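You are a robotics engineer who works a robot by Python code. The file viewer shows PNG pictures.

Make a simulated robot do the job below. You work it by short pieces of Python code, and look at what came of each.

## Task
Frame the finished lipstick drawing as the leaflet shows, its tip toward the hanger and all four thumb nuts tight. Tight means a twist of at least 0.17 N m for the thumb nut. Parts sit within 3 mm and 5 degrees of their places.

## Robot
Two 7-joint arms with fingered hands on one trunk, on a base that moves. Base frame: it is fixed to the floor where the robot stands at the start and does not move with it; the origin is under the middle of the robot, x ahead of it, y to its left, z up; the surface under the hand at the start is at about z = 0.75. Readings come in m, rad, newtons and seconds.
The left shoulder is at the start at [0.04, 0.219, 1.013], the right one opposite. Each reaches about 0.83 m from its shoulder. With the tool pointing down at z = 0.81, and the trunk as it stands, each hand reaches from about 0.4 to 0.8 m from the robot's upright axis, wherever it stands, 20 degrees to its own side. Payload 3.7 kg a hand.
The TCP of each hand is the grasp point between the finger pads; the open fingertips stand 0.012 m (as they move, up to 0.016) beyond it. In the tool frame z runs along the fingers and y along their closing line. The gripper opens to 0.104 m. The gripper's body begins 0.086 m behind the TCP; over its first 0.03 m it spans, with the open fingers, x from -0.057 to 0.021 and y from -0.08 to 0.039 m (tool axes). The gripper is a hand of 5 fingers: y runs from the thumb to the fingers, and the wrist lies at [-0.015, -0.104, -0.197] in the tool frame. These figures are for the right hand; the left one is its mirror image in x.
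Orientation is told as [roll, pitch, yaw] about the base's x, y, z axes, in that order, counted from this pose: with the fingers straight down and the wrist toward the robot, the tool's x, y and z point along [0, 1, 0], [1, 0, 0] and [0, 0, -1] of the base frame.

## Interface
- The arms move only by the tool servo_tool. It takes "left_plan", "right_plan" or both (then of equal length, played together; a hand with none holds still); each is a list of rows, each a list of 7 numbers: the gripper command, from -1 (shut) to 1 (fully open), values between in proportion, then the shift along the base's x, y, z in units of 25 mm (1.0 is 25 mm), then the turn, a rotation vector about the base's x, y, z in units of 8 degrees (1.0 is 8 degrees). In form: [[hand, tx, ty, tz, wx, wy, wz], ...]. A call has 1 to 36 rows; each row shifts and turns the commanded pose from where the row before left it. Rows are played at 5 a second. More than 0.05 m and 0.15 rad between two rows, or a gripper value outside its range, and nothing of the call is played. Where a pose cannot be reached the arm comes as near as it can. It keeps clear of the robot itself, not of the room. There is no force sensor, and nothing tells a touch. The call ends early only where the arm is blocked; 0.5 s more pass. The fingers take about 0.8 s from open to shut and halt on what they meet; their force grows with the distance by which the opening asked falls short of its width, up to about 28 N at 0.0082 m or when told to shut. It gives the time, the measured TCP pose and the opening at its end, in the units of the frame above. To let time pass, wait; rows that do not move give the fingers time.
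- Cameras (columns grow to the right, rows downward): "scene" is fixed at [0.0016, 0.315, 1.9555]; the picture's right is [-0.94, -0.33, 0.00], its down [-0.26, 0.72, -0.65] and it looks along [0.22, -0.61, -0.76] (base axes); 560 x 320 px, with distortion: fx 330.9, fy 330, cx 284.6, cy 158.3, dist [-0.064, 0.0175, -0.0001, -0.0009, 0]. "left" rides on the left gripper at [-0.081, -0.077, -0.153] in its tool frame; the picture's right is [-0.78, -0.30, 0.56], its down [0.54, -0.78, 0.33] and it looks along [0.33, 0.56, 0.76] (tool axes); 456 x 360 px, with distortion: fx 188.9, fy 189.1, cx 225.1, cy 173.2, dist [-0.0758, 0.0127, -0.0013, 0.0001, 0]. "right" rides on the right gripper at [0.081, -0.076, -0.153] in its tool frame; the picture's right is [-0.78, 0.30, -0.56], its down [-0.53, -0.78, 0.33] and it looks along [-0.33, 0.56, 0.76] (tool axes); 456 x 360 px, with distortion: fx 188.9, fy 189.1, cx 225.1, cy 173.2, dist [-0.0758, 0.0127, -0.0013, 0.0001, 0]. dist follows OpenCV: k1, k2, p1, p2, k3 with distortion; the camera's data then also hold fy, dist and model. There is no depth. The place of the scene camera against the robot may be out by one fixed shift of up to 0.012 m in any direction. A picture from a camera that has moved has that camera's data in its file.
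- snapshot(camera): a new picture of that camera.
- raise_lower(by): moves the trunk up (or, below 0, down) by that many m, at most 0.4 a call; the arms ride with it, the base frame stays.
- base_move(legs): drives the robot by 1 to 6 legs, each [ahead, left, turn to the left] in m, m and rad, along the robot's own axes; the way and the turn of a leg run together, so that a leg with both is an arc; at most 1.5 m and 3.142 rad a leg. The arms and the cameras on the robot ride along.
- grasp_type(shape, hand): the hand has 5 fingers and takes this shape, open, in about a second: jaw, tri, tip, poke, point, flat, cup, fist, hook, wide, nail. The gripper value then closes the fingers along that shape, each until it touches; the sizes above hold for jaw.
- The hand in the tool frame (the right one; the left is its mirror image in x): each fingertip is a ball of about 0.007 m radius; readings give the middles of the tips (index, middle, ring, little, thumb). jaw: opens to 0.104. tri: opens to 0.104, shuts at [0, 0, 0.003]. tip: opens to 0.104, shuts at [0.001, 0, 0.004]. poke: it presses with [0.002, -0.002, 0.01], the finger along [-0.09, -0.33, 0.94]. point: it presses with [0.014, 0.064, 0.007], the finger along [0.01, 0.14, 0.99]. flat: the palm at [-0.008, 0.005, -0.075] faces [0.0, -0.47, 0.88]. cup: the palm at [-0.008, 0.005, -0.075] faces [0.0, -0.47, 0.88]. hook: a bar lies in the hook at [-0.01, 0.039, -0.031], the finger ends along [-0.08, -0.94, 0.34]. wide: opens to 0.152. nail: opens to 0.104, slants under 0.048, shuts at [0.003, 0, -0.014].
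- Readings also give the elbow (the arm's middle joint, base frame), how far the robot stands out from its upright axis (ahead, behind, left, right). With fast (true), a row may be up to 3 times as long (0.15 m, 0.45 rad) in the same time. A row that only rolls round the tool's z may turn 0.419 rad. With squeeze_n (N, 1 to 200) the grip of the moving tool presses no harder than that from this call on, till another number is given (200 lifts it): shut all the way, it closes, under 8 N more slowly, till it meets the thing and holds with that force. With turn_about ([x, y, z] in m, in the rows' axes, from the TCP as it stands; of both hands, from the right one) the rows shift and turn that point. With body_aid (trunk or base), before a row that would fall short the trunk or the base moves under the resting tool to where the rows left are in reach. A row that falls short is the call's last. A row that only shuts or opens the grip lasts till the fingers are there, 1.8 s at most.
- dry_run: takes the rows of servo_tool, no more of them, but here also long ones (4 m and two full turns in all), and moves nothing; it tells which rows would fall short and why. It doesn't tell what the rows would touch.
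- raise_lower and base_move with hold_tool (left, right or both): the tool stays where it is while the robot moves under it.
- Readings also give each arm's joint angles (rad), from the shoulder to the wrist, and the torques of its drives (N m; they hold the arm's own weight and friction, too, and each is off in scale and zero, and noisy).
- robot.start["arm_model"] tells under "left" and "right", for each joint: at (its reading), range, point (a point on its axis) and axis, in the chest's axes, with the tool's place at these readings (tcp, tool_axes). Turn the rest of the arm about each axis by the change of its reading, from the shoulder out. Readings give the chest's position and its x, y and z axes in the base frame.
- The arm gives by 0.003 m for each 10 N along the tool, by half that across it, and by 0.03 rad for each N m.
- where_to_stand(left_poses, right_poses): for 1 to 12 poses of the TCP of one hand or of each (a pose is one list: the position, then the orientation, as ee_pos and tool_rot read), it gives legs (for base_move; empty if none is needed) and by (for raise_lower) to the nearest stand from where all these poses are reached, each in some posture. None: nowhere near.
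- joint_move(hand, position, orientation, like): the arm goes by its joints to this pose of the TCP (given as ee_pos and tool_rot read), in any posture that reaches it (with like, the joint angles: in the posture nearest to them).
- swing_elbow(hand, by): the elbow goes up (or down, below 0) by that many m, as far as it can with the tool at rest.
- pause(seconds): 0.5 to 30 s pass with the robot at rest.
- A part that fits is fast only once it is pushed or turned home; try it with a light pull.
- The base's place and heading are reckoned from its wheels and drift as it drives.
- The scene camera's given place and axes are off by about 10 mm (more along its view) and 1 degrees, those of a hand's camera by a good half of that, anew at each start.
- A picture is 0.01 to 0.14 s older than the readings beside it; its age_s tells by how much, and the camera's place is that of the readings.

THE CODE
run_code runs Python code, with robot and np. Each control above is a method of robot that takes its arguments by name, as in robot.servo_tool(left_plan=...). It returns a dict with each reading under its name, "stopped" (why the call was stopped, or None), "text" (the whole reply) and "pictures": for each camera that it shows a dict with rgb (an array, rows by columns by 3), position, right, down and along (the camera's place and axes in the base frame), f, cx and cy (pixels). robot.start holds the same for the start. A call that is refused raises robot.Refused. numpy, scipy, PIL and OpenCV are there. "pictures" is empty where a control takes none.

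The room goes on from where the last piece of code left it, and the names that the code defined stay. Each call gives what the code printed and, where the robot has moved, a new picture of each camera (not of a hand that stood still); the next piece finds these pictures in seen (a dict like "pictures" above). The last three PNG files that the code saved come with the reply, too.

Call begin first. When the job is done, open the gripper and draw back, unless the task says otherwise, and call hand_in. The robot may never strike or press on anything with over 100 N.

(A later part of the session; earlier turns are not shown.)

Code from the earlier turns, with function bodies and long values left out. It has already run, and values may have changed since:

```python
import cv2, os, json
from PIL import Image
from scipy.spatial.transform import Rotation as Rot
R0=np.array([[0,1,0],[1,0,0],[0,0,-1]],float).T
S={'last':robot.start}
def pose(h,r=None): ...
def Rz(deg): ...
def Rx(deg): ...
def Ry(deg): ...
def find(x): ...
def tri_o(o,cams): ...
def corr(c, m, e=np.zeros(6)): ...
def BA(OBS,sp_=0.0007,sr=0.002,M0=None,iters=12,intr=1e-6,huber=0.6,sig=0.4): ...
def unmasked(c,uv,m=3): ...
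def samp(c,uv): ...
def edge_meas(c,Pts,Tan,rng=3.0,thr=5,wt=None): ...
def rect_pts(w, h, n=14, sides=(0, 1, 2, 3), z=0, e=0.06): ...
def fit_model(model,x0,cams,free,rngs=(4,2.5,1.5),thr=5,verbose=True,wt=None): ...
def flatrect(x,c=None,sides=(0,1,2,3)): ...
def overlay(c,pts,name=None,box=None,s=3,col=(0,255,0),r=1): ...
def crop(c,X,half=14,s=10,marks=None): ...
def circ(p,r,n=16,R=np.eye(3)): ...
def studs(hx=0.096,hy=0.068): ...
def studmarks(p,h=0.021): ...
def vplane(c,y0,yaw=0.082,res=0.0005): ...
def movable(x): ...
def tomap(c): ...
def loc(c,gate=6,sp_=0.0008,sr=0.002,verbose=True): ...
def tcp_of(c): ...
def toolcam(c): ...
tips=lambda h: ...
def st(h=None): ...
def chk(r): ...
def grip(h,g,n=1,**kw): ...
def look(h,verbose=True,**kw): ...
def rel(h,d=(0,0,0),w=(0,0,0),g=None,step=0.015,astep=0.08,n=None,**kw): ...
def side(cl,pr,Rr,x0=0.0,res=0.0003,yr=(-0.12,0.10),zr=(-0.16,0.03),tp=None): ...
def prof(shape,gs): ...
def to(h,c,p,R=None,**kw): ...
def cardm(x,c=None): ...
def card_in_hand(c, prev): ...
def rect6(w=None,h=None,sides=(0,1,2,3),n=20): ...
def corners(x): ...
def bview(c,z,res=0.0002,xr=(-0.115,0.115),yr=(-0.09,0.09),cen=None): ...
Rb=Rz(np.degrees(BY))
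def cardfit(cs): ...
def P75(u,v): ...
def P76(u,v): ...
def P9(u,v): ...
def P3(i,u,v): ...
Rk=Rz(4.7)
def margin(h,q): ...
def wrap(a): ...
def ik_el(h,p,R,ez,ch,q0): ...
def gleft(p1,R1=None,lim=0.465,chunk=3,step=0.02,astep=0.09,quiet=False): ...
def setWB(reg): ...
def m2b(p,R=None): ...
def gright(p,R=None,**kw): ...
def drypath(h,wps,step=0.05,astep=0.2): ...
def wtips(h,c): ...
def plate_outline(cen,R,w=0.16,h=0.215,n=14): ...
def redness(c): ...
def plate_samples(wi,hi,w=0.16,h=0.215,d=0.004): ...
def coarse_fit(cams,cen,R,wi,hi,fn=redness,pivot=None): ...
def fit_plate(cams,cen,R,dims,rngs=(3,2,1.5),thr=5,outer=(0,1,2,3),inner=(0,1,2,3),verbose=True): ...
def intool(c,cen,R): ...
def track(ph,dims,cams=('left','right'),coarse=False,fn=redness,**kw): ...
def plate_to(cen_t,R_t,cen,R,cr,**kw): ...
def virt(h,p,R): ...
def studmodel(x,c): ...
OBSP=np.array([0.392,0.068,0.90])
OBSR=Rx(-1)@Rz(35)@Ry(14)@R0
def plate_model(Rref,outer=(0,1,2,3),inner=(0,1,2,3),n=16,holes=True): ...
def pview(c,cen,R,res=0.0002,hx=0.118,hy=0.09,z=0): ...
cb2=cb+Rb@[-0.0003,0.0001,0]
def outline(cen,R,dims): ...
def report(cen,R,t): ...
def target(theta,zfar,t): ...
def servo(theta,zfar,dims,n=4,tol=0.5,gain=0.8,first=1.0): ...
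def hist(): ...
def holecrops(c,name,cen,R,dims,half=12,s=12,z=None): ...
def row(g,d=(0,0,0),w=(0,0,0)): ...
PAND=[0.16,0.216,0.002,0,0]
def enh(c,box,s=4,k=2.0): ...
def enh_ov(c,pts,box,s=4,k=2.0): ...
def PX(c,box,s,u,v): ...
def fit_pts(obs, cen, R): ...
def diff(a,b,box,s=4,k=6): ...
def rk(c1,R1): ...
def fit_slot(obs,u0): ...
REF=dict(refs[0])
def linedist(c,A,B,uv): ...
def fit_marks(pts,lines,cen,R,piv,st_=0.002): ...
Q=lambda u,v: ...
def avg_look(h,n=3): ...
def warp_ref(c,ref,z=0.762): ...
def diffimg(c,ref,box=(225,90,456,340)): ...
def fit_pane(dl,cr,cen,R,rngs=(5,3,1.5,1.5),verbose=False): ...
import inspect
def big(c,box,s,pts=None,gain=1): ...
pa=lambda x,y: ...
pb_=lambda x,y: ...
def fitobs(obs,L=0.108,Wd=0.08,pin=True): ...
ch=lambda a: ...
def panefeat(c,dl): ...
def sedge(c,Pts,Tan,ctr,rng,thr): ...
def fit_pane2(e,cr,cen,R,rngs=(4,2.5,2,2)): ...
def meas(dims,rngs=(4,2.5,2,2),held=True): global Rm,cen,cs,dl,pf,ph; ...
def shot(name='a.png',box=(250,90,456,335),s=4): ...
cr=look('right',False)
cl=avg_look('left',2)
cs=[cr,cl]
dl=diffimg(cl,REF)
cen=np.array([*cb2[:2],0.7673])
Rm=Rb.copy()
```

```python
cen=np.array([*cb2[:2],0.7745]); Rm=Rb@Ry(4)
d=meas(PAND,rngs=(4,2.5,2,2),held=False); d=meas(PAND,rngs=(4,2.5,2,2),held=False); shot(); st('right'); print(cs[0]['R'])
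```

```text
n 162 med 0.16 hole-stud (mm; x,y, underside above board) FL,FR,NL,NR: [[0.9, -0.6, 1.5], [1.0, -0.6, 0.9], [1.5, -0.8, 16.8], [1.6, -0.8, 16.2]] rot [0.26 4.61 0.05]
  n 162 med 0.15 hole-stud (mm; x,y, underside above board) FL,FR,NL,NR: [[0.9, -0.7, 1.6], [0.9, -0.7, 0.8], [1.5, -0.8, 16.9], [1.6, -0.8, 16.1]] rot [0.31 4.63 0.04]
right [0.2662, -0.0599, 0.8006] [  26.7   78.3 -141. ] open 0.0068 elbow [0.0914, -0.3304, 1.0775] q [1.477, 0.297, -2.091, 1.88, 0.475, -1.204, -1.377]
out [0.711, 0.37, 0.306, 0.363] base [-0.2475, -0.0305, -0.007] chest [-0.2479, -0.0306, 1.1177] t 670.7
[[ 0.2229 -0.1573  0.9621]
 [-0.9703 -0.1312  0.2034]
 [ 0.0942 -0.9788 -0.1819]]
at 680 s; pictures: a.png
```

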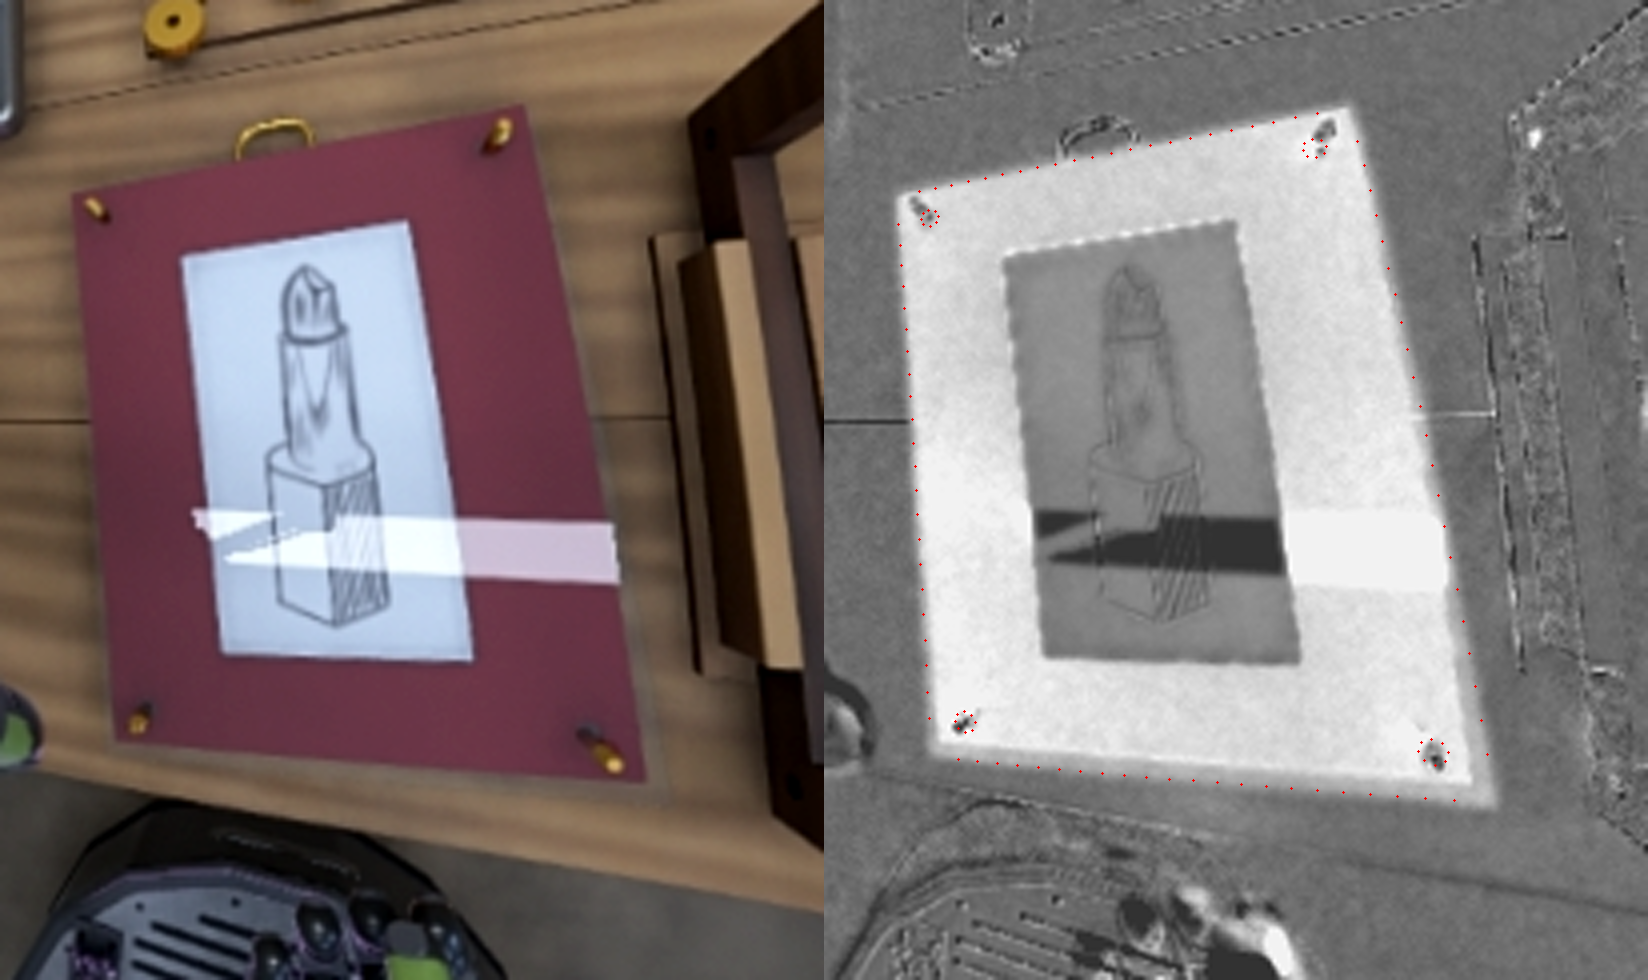

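```python
gright([0.20,-0.12,0.87])
Rfg=Rk@np.array([[0,0,1],[1,0,0],[0,1,0]],float).T
pg=Rk@np.array([0.3095,-0.1855,0.845]); print(pg)
Rhs=np.array([[0,0,1],[0,-1,0],[1,0,0]],float).T
drypath('right',[([0.18,-0.2,0.90],Rz(20)@Rhs),([0.24,-0.24,0.88],Rfg),(pg-Rk@[0,0.04,0],Rfg),(pg,Rfg),(pg+[0,0,0.05],Rfg),([0.30,-0.1,0.92],Rb@Rx(45)@R0),([0.314,-0.03,0.83],Rb@R0),([0.314,-0.03,0.777],Rb@R0)])
```

```text
right at [ 0.2006 -0.1224  0.8683] err mm [ 0.4 -0.7 -1.9] deg [0.14 0.04 0.1 ] open 0.0068 q [1.628, 0.534, -2.093, 2.306, 0.501, -1.361, -1.349]
[ 0.3237 -0.1595  0.845 ]
[8, 15, 18, 19, 20, 24, 28, 30] every row is in reach
right fingertips at the last pose, as now bent (base frame): [[0.324, -0.023, 0.774], [0.327, -0.04, 0.774], [0.329, -0.056, 0.778], [0.334, -0.071, 0.79], [0.302, -0.032, 0.774]]
at 684 s; pictures: scene, right
```

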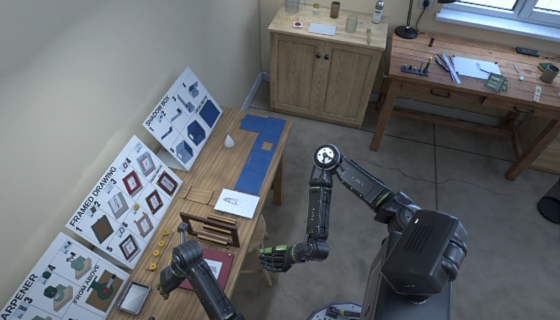

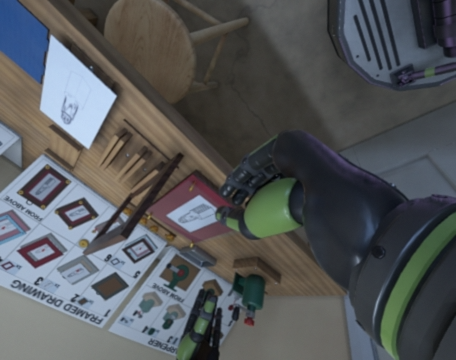

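```python
chk(robot.grasp_type(shape='poke',hand='left')); print(tips('left'))
pt=cb2+Rb@[-0.085,0.0,0]; pt[2]=0.83
gleft(pt,R0)
c=look('left'); print(wtips('left',c))
Image.fromarray(cv2.resize(c['rgb'],None,fx=3,fy=3,interpolation=cv2.INTER_CUBIC)).save('a.png')
```

```text
[[-0.0011  0.0072  0.0052]
 [ 0.0085 -0.004  -0.0451]
 [ 0.0253 -0.0071 -0.0515]
 [ 0.0375 -0.0087 -0.0562]
 [-0.0118  0.0012 -0.0391]]
left [0.3257, -0.0378, 0.8294] [-0.1  0.  -0.4] open 0.0003 elbow [0.0628, 0.2155, 0.9536] q [0.993, 0.136, -1.014, 1.435, 0.363, -1.513, 0.955]
out [0.62, 0.371, 0.318, 0.439] base [-0.2475, -0.0305, -0.007] chest [-0.2498, -0.0303, 1.1167] t 691.2
loc 245 inl 289 / 314 med 0.26 e [ 0.5  1.2 -0.  -0.1  1.1 -1. ]
 tcp(map) [ 0.3258 -0.0362  0.8311] rpy [-0.03  0.02 -0.17]  read [ 0.3251 -0.0355  0.8292]
[[ 0.3262 -0.0395  0.8288]
 [ 0.3218 -0.0271  0.8781]
 [ 0.3191 -0.0114  0.8862]
 [ 0.3177  0.0008  0.8919]
 [ 0.3219 -0.042   0.8722]]
at 691 s; pictures: scene, left, a.png
```

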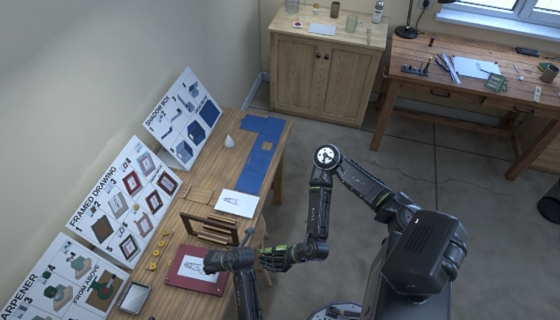

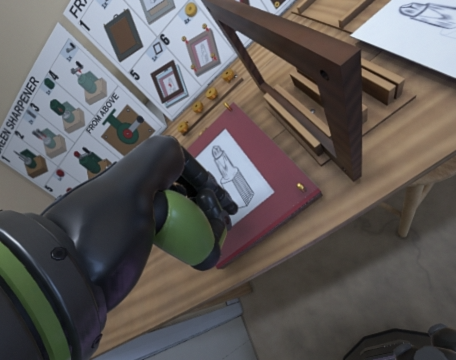

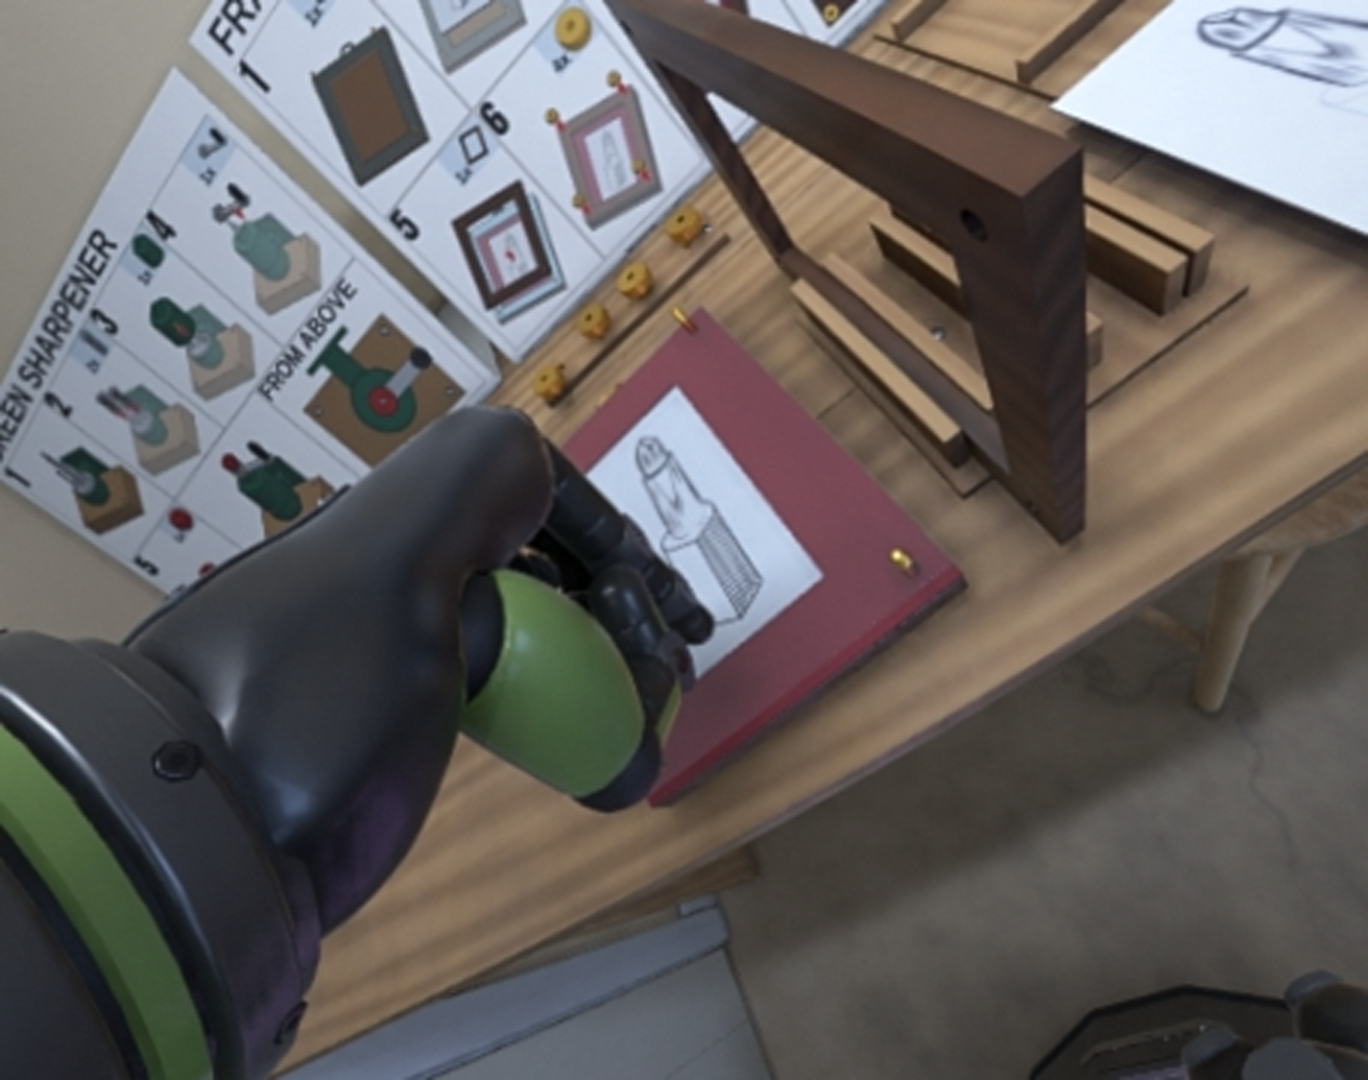

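```python
rel('left',[0,0,-0.035],step=0.01)
ims=[]
def lk():
    c=look('left',False); print(wtips('left',c)[0],S['last']['left_joint torques']); ims.append(big(c,(220,150,380,290),4)); return c
lk()
rel('left',[0,0,-0.0045],step=0.0015); lk()
rel('left',Rb@[-0.002,0.0008,-0.0005],n=3); c=lk()
Image.fromarray(np.hstack(ims)).save('a.png')
```

```text
[ 0.328  -0.0396  0.7928] [14.95, -1.81, 4.91, 2.94, -0.58, 0.56, -0.04]
[ 0.3246 -0.0381  0.7881] [14.84, -1.71, 4.77, 2.98, -0.62, 0.51, -0.02]
[ 0.3253 -0.0373  0.7872] [14.65, -1.34, 5.2, 2.78, -0.53, 0.51, -0.11]
at 694 s; pictures: scene, left, a.png
```

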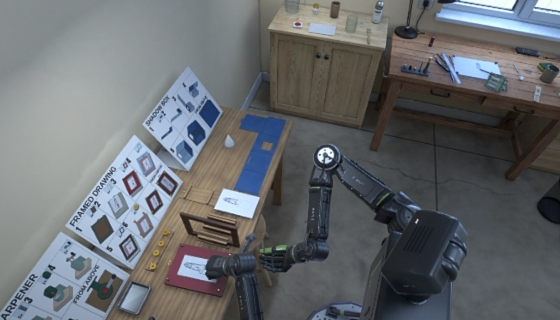

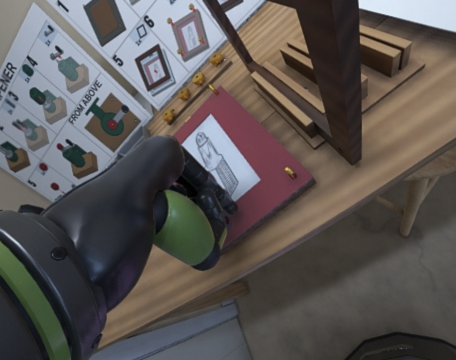

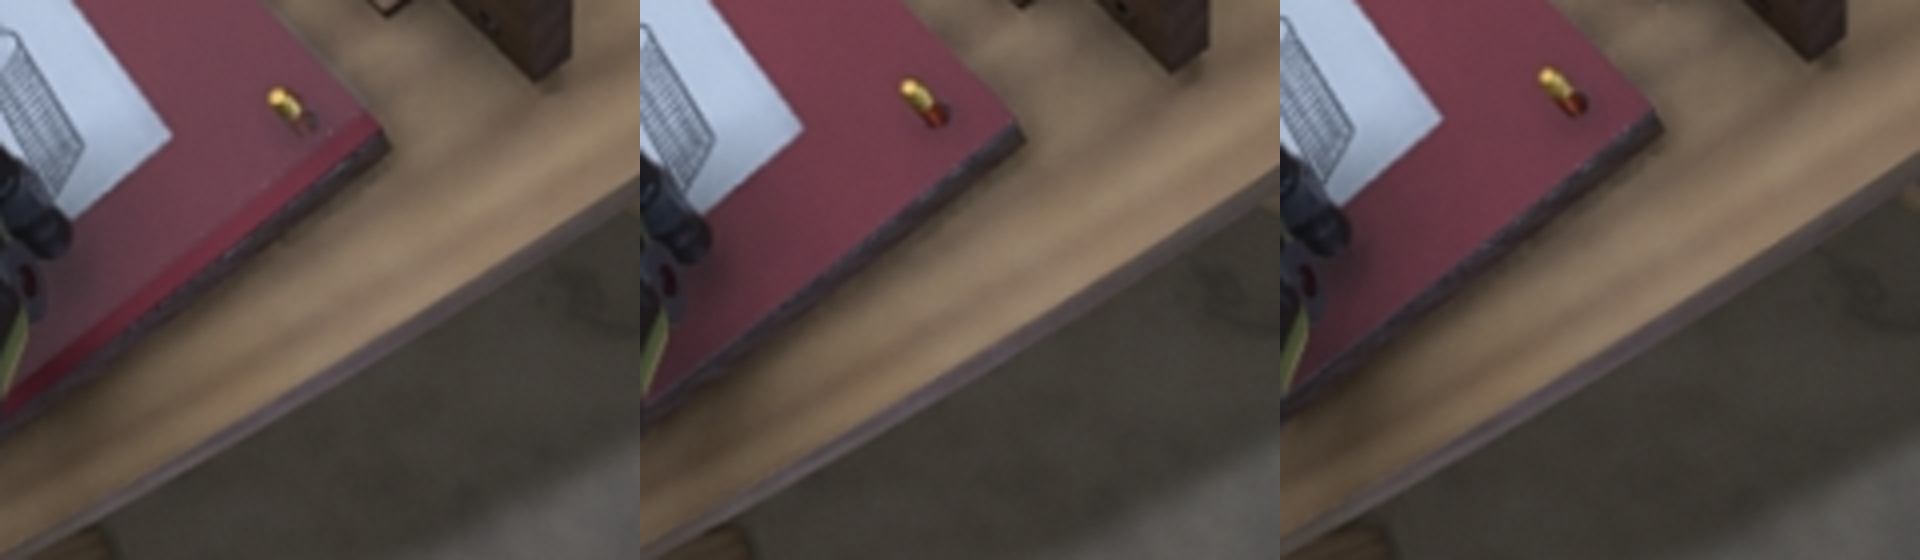

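```python
rel('left',[0,0,0.045],step=0.015)
cf1=avg_look('left',2)
gleft([0.36,0.04,0.93],Rz(10)@R0,quiet=True); cf2=avg_look('left',2)
chk(robot.grasp_type(shape='jaw',hand='left')); grip('left',1.0)
gleft(OBSP,OBSR,quiet=True)
cen=np.array([*cb2[:2],0.7675]); Rm=Rb.copy()
d=meas(PAND,rngs=(3,2.5,2,2),held=False); shot('a.png'); REF2=cs[1]
FRD=[0.16,0.216,0.010,0.110,0.166]
Rf0=Rk@np.array([[1,0,0],[0,0,1],[0,-1,0]],float).T
cf=Rk@np.array([0.405,-0.1815,0.834])
Image.fromarray(np.hstack([big(c,(150,0,456,220),3,outline(cf,Rf0,FRD),1.3) for c in (cf1,cf2)])).save('b.png')
```

```text
n 162 med 0.26 hole-stud (mm; x,y, underside above board) FL,FR,NL,NR: [[0.9, -1.0, 0.4], [0.7, -1.0, 0.8], [0.9, -0.7, 2.1], [0.7, -0.7, 2.5]] rot [-0.15  0.51 -0.07]
at 702 s; pictures: scene, left, a.png, b.png
```

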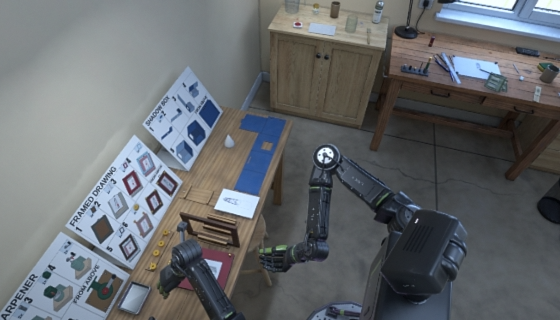

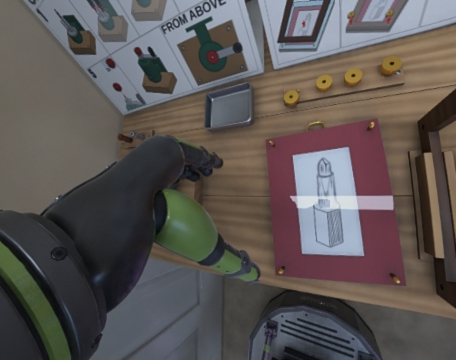

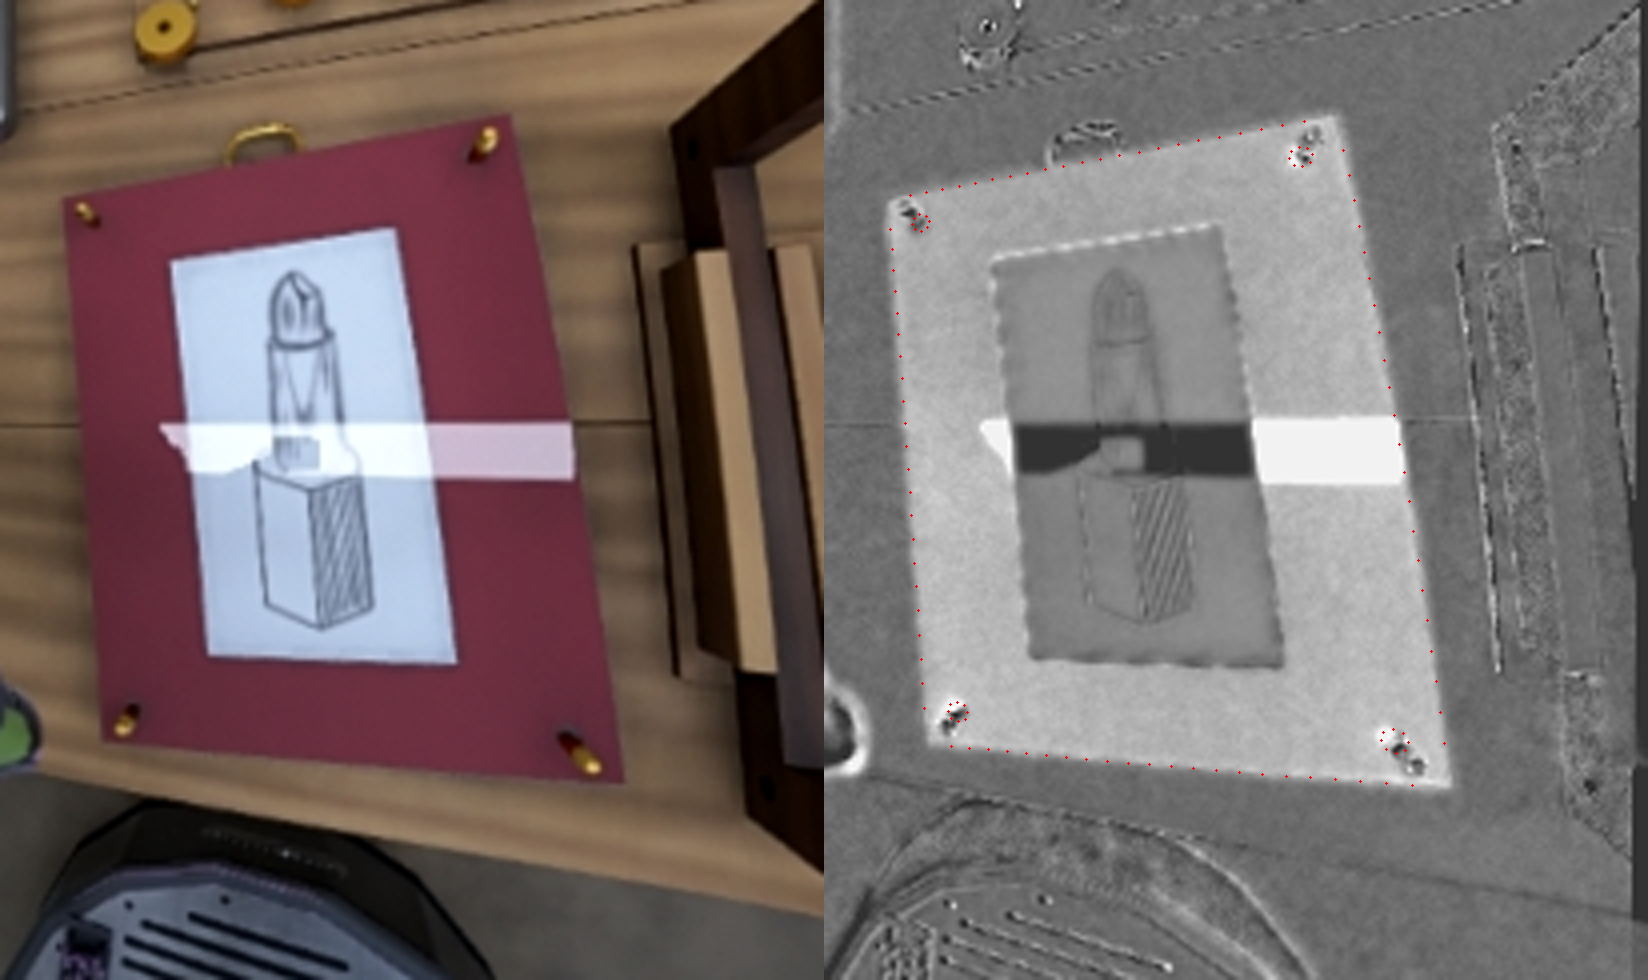

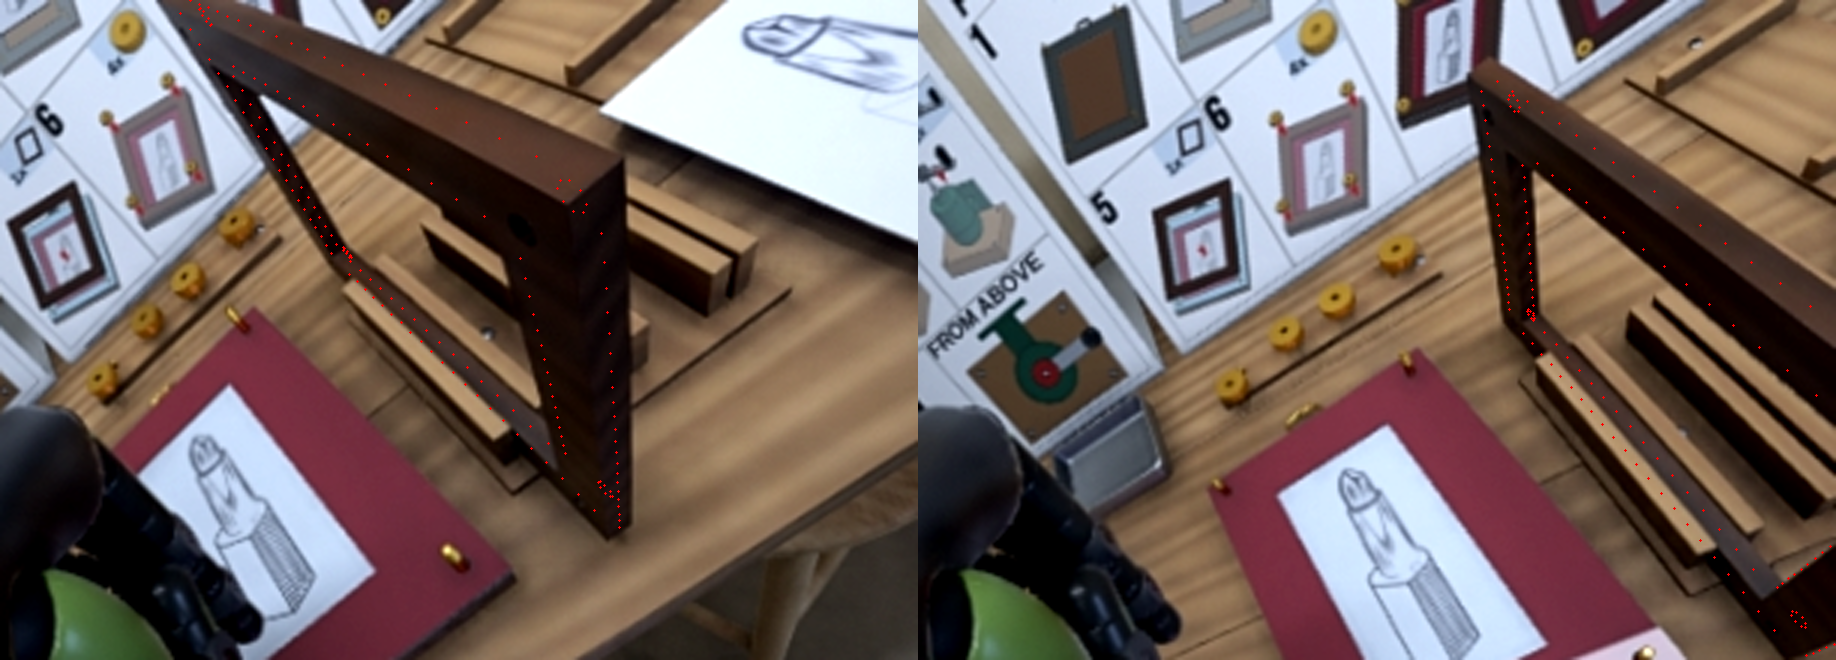

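```python
gright([0.18,-0.2,0.90],Rz(20)@Rhs,g=-0.1,quiet=True)
gright([0.24,-0.245,0.89],Rfg,quiet=True)
gright(pg+Rk@[0,-0.055,0.012],Rfg)
cf3=avg_look('right',2); print(cf3['p'],Rk.T@cf3['p'],np.round(np.degrees(Rot.from_matrix(cf3['R']@Rfg.T).as_rotvec()),2)); print(wtips('right',cf3)@Rk)
Image.fromarray(big(cf3,(0,0,456,360),3,outline(cf,Rf0,FRD),1.3)).save('a.png'); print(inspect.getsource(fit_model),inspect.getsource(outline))
```

```text
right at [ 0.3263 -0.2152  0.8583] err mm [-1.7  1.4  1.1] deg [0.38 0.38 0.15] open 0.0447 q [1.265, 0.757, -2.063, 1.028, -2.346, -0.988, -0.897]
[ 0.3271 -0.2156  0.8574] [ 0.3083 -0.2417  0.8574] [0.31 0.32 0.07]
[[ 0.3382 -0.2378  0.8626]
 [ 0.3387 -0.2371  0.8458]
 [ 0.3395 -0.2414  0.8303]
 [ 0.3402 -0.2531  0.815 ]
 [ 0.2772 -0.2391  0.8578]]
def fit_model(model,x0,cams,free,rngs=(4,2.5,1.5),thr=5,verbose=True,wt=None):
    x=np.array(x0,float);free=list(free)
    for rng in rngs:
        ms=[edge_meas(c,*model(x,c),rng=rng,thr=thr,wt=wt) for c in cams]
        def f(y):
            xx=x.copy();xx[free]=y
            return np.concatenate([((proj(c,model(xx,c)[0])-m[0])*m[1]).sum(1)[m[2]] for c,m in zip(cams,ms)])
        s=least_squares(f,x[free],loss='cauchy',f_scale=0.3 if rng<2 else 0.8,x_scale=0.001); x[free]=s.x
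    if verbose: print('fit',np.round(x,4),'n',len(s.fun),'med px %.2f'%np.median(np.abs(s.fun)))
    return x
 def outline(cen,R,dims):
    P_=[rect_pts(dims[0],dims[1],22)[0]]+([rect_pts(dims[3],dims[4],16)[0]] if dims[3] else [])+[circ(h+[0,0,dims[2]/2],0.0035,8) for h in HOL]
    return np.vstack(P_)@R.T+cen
at 714 s; pictures: scene, right, a.png
```

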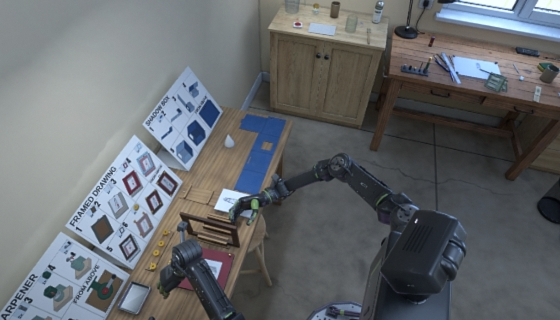

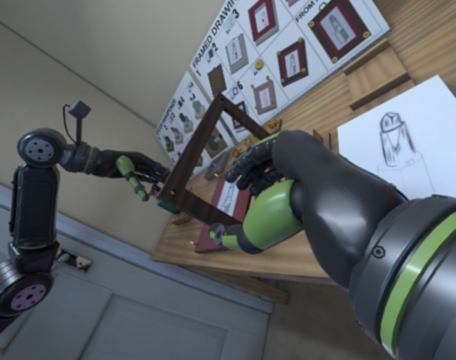

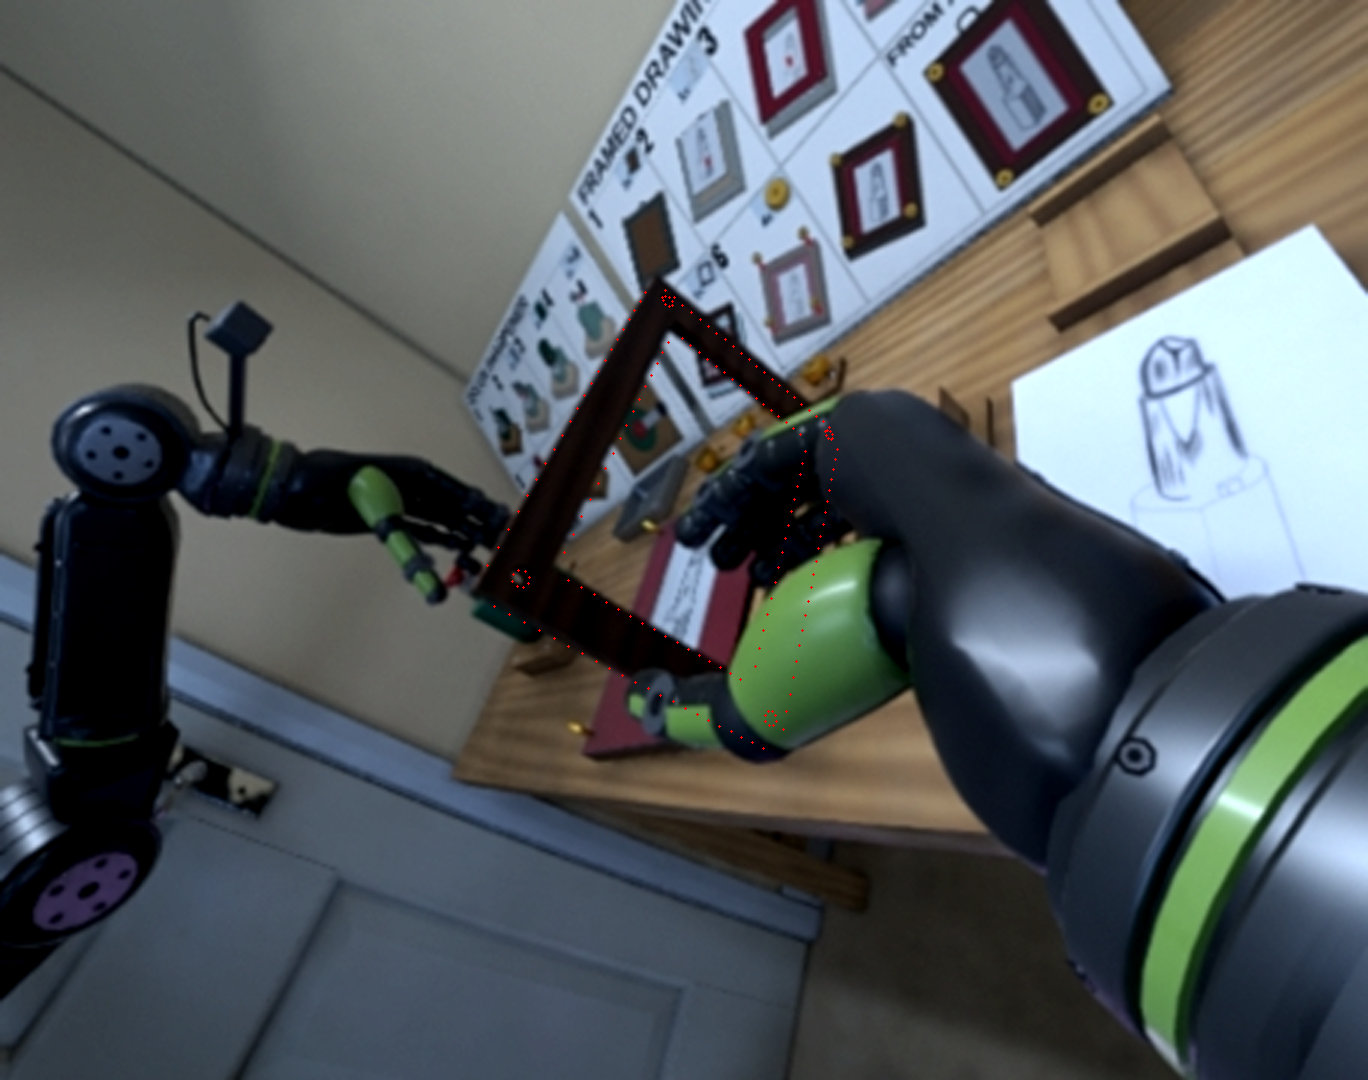

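```python
gleft([0.40,0.10,0.96],Rz(10)@R0,quiet=True); cf5=avg_look('left',2)
gleft([0.33,0.03,0.98],Rz(-35)@Ry(-20)@R0,quiet=True); cf4=avg_look('left',2)
m=plate_model(Rf0,(0,1,2,3),(0,1,2,3),n=24)
cams=[cf1,cf2,cf3,cf4,cf5]
x=fit_model(m,[*cf,0,0,0,*FRD],cams,range(6),rngs=(4,2.5),thr=8)
x=fit_model(m,x,cams,range(11),rngs=(2.5,1.5,1.5),thr=8)
cfm=x[:3]; Rfm=Rot.from_rotvec(x[3:6]).as_matrix()@Rf0; FRD=list(x[6:]); print(Rk.T@cfm,np.degrees(Rk.T@x[3:6]))
Image.fromarray(np.hstack([big(c,b,3,m(x,c)[0],1.3) for c,b in ((cf1,(180,0,400,220)),(cf4,(150,0,400,220)),(cf3,(130,60,300,280)))])).save('b.png')
```

```text
fit [ 0.4191 -0.1479  0.8363 -0.0008 -0.0005  0.0026  0.16    0.216   0.01    0.11    0.166 ] n 679 med px 0.61
fit [ 0.4194 -0.1482  0.8364  0.001   0.      0.0018  0.1554  0.2146  0.0105  0.1118  0.171 ] n 669 med px 0.22
[ 0.4058 -0.182   0.8364] [ 0.0555 -0.0031  0.1014]
at 720 s; pictures: scene, left, b.png
```

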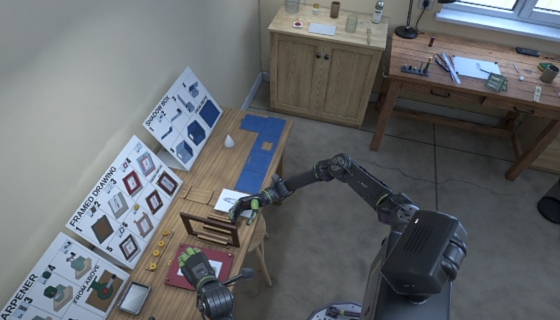

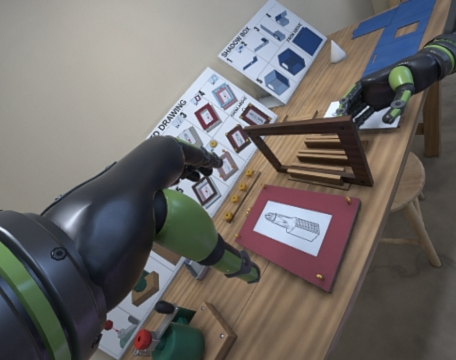

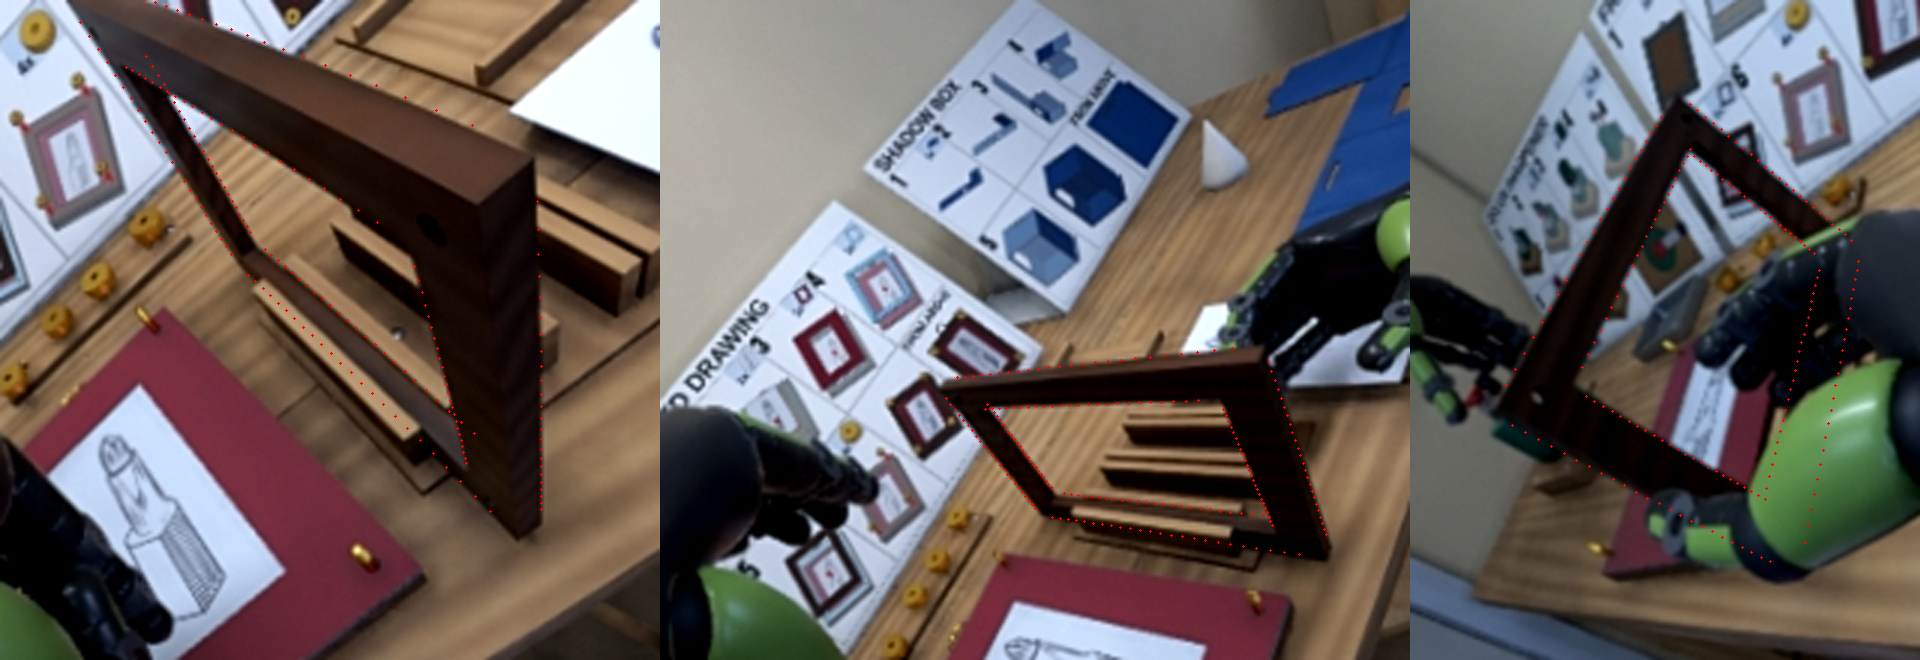

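```python
m=plate_model(Rf0,(0,1,2),(0,1,2),n=24)
x=fit_model(m,[*(cfm-[0,0,0.0023]),0,0,0,0.16,0.216,0.0105,0.116,0.171],cams,[0,1,2,3,4,5,7,8,9,10],rngs=(2.5,1.5,1.5),thr=8)
cfm=x[:3]; Rfm=Rot.from_rotvec(x[3:6]).as_matrix()@Rf0; FRD=list(x[6:]); print(Rk.T@cfm,np.degrees(Rk.T@x[3:6]))
ub=(Rk.T@cfm)[0]-(x[7]+x[10])/4; vb=(Rk.T@cfm)[1]; print('bar centre u',ub,'v',vb)
pg=Rk@np.array([ub,vb-0.0045,0.846])
c=look('right',False); to('right',c,pg+Rk@[0,-0.022,0],Rfg,step=0.01)
c=look('right'); print(wtips('right',c)@Rk); cl=look('left',False)
Image.fromarray(np.hstack([big(cl,(270,60,430,220),5,None,1.3),big(c,(140,100,300,260),5,None,1.3)])).save('b.png')
```

```text
fit [ 0.4194 -0.1482  0.8341 -0.0001 -0.0012  0.0022  0.16    0.2148  0.0103  0.1163  0.1709] n 527 med px 0.20
[ 0.4058 -0.1821  0.8341] [-0.012  -0.0683  0.1256]
bar centre u 0.3093855975291268 v -0.1820536602712047
loc 257 inl 67 / 83 med 0.40 e [ 0.8 -0.8  0.4 -1.8 -1.  -4.6]
 tcp(map) [ 0.3266 -0.1821  0.847 ] rpy [89.88  0.29  4.66]  read [ 0.3261 -0.1818  0.8467]
[[ 0.3405 -0.2045  0.8523]
 [ 0.341  -0.2039  0.8355]
 [ 0.3417 -0.2082  0.82  ]
 [ 0.3424 -0.2201  0.8048]
 [ 0.2795 -0.2056  0.8475]]
at 722 s; pictures: scene, right, b.png
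```

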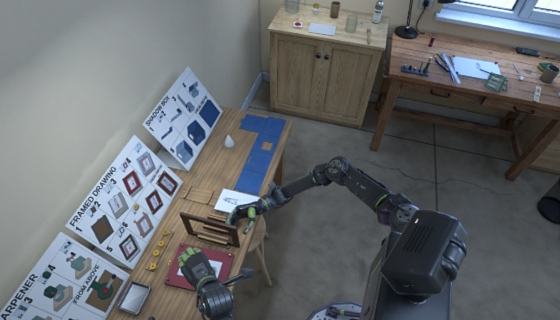

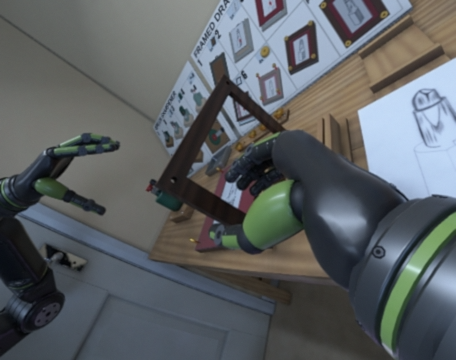

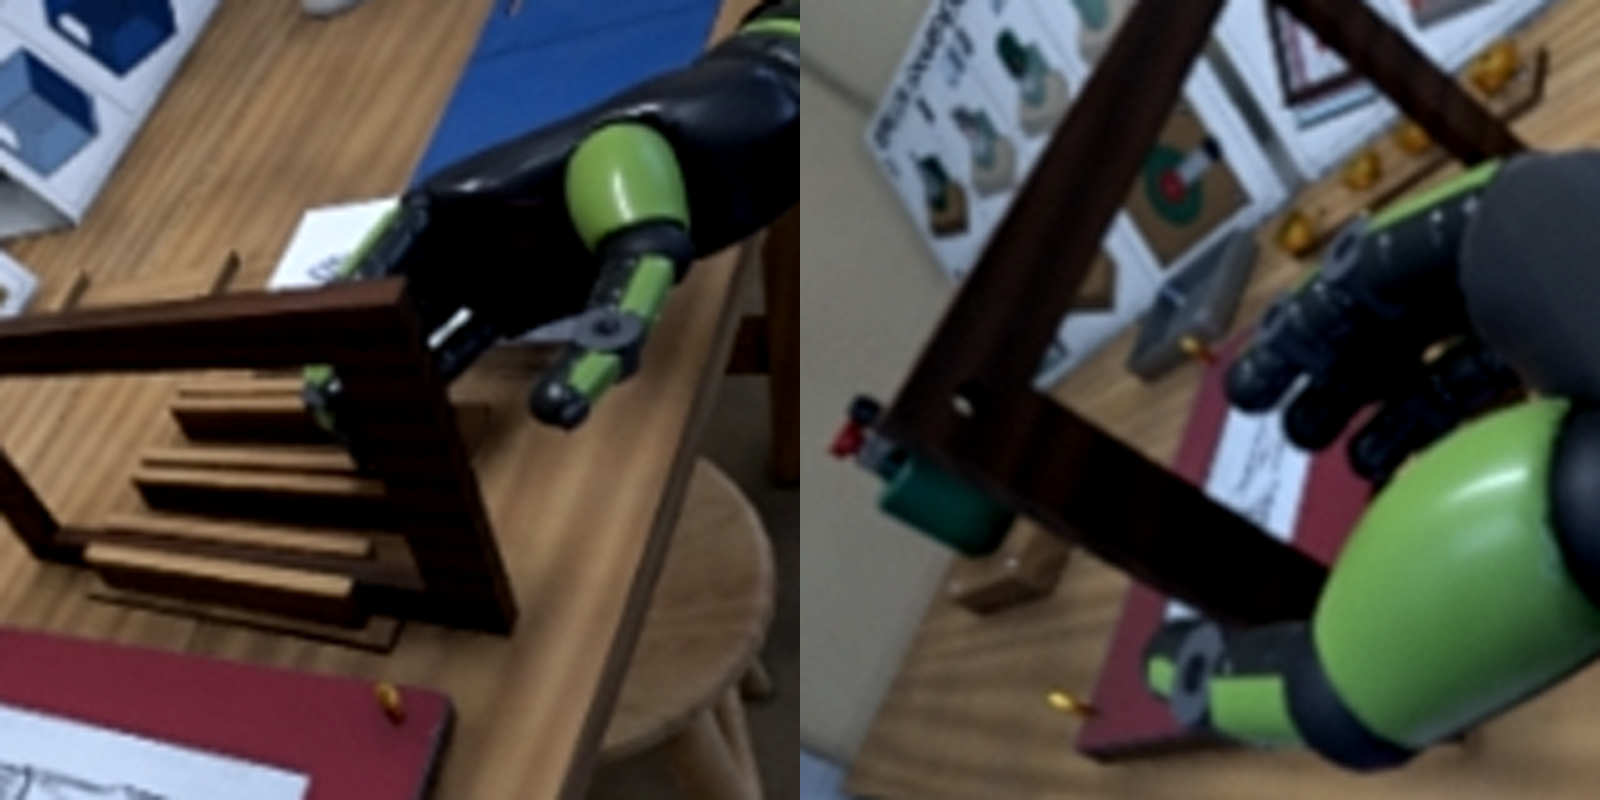

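```python
pg=Rk@np.array([ub,vb-0.0035,0.846])
to('right',c,pg,Rfg,step=0.008)
c=look('right'); print(wtips('right',c)@Rk)
e=pg-c['p']; print('err',e)
if np.linalg.norm(e)>0.0012: to('right',c,pg,Rfg)
grip('right',-0.45,1); grip('right',-1,2,squeeze_n=7); grip('right',-1,2,squeeze_n=22)
c=look('right'); print(S['last']['right_opening'],wtips('right',c)@Rk); cl=look('left',False)
x=fit_model(m,x,[c,cl],range(6),rngs=(3,2,1.5),thr=8); cfm=x[:3]; Rfm=Rot.from_rotvec(x[3:6]).as_matrix()@Rf0;print(Rk.T@cfm,np.degrees(Rk.T@x[3:6]))
Image.fromarray(np.hstack([big(cl,(270,60,430,220),5,m(x,cl)[0],1.3),big(c,(140,100,300,260),5,m(x,c)[0],1.3)])).save('b.png')
```

```text
loc 259 inl 58 / 71 med 0.32 e [ 0.5 -0.5  0.4 -0.8 -0.8 -3.6]
 tcp(map) [ 0.322  -0.1602  0.8453] rpy [90.01 -0.22  4.66]  read [ 0.3217 -0.1587  0.8459]
[[ 0.3376 -0.1822  0.8508]
 [ 0.3383 -0.1816  0.834 ]
 [ 0.3392 -0.1859  0.8185]
 [ 0.34   -0.1977  0.8033]
 [ 0.2767 -0.1834  0.8455]]
err [0.0016 0.0006 0.0007]
loc 260 inl 51 / 65 med 0.44 e [ 0.6  0.   0.5 -1.  -1.  -2.3]
 tcp(map) [ 0.324  -0.1601  0.8461] rpy [90.05 -0.36  4.72]  read [ 0.3226 -0.1592  0.8459]
0.0166 [[ 0.3248 -0.1829  0.8521]
 [ 0.3242 -0.1834  0.8357]
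 [ 0.3256 -0.1863  0.8185]
 [ 0.3217 -0.1987  0.8052]
 [ 0.2932 -0.1839  0.8458]]
fit [ 0.4182 -0.1487  0.8343 -0.0037  0.0011  0.0091  0.16    0.2148  0.0103  0.1163  0.1709] n 241 med px 0.17
[ 0.4046 -0.1824  0.8343] [-0.2043  0.0791  0.5206]
at 727 s; pictures: scene, right, b.png
```

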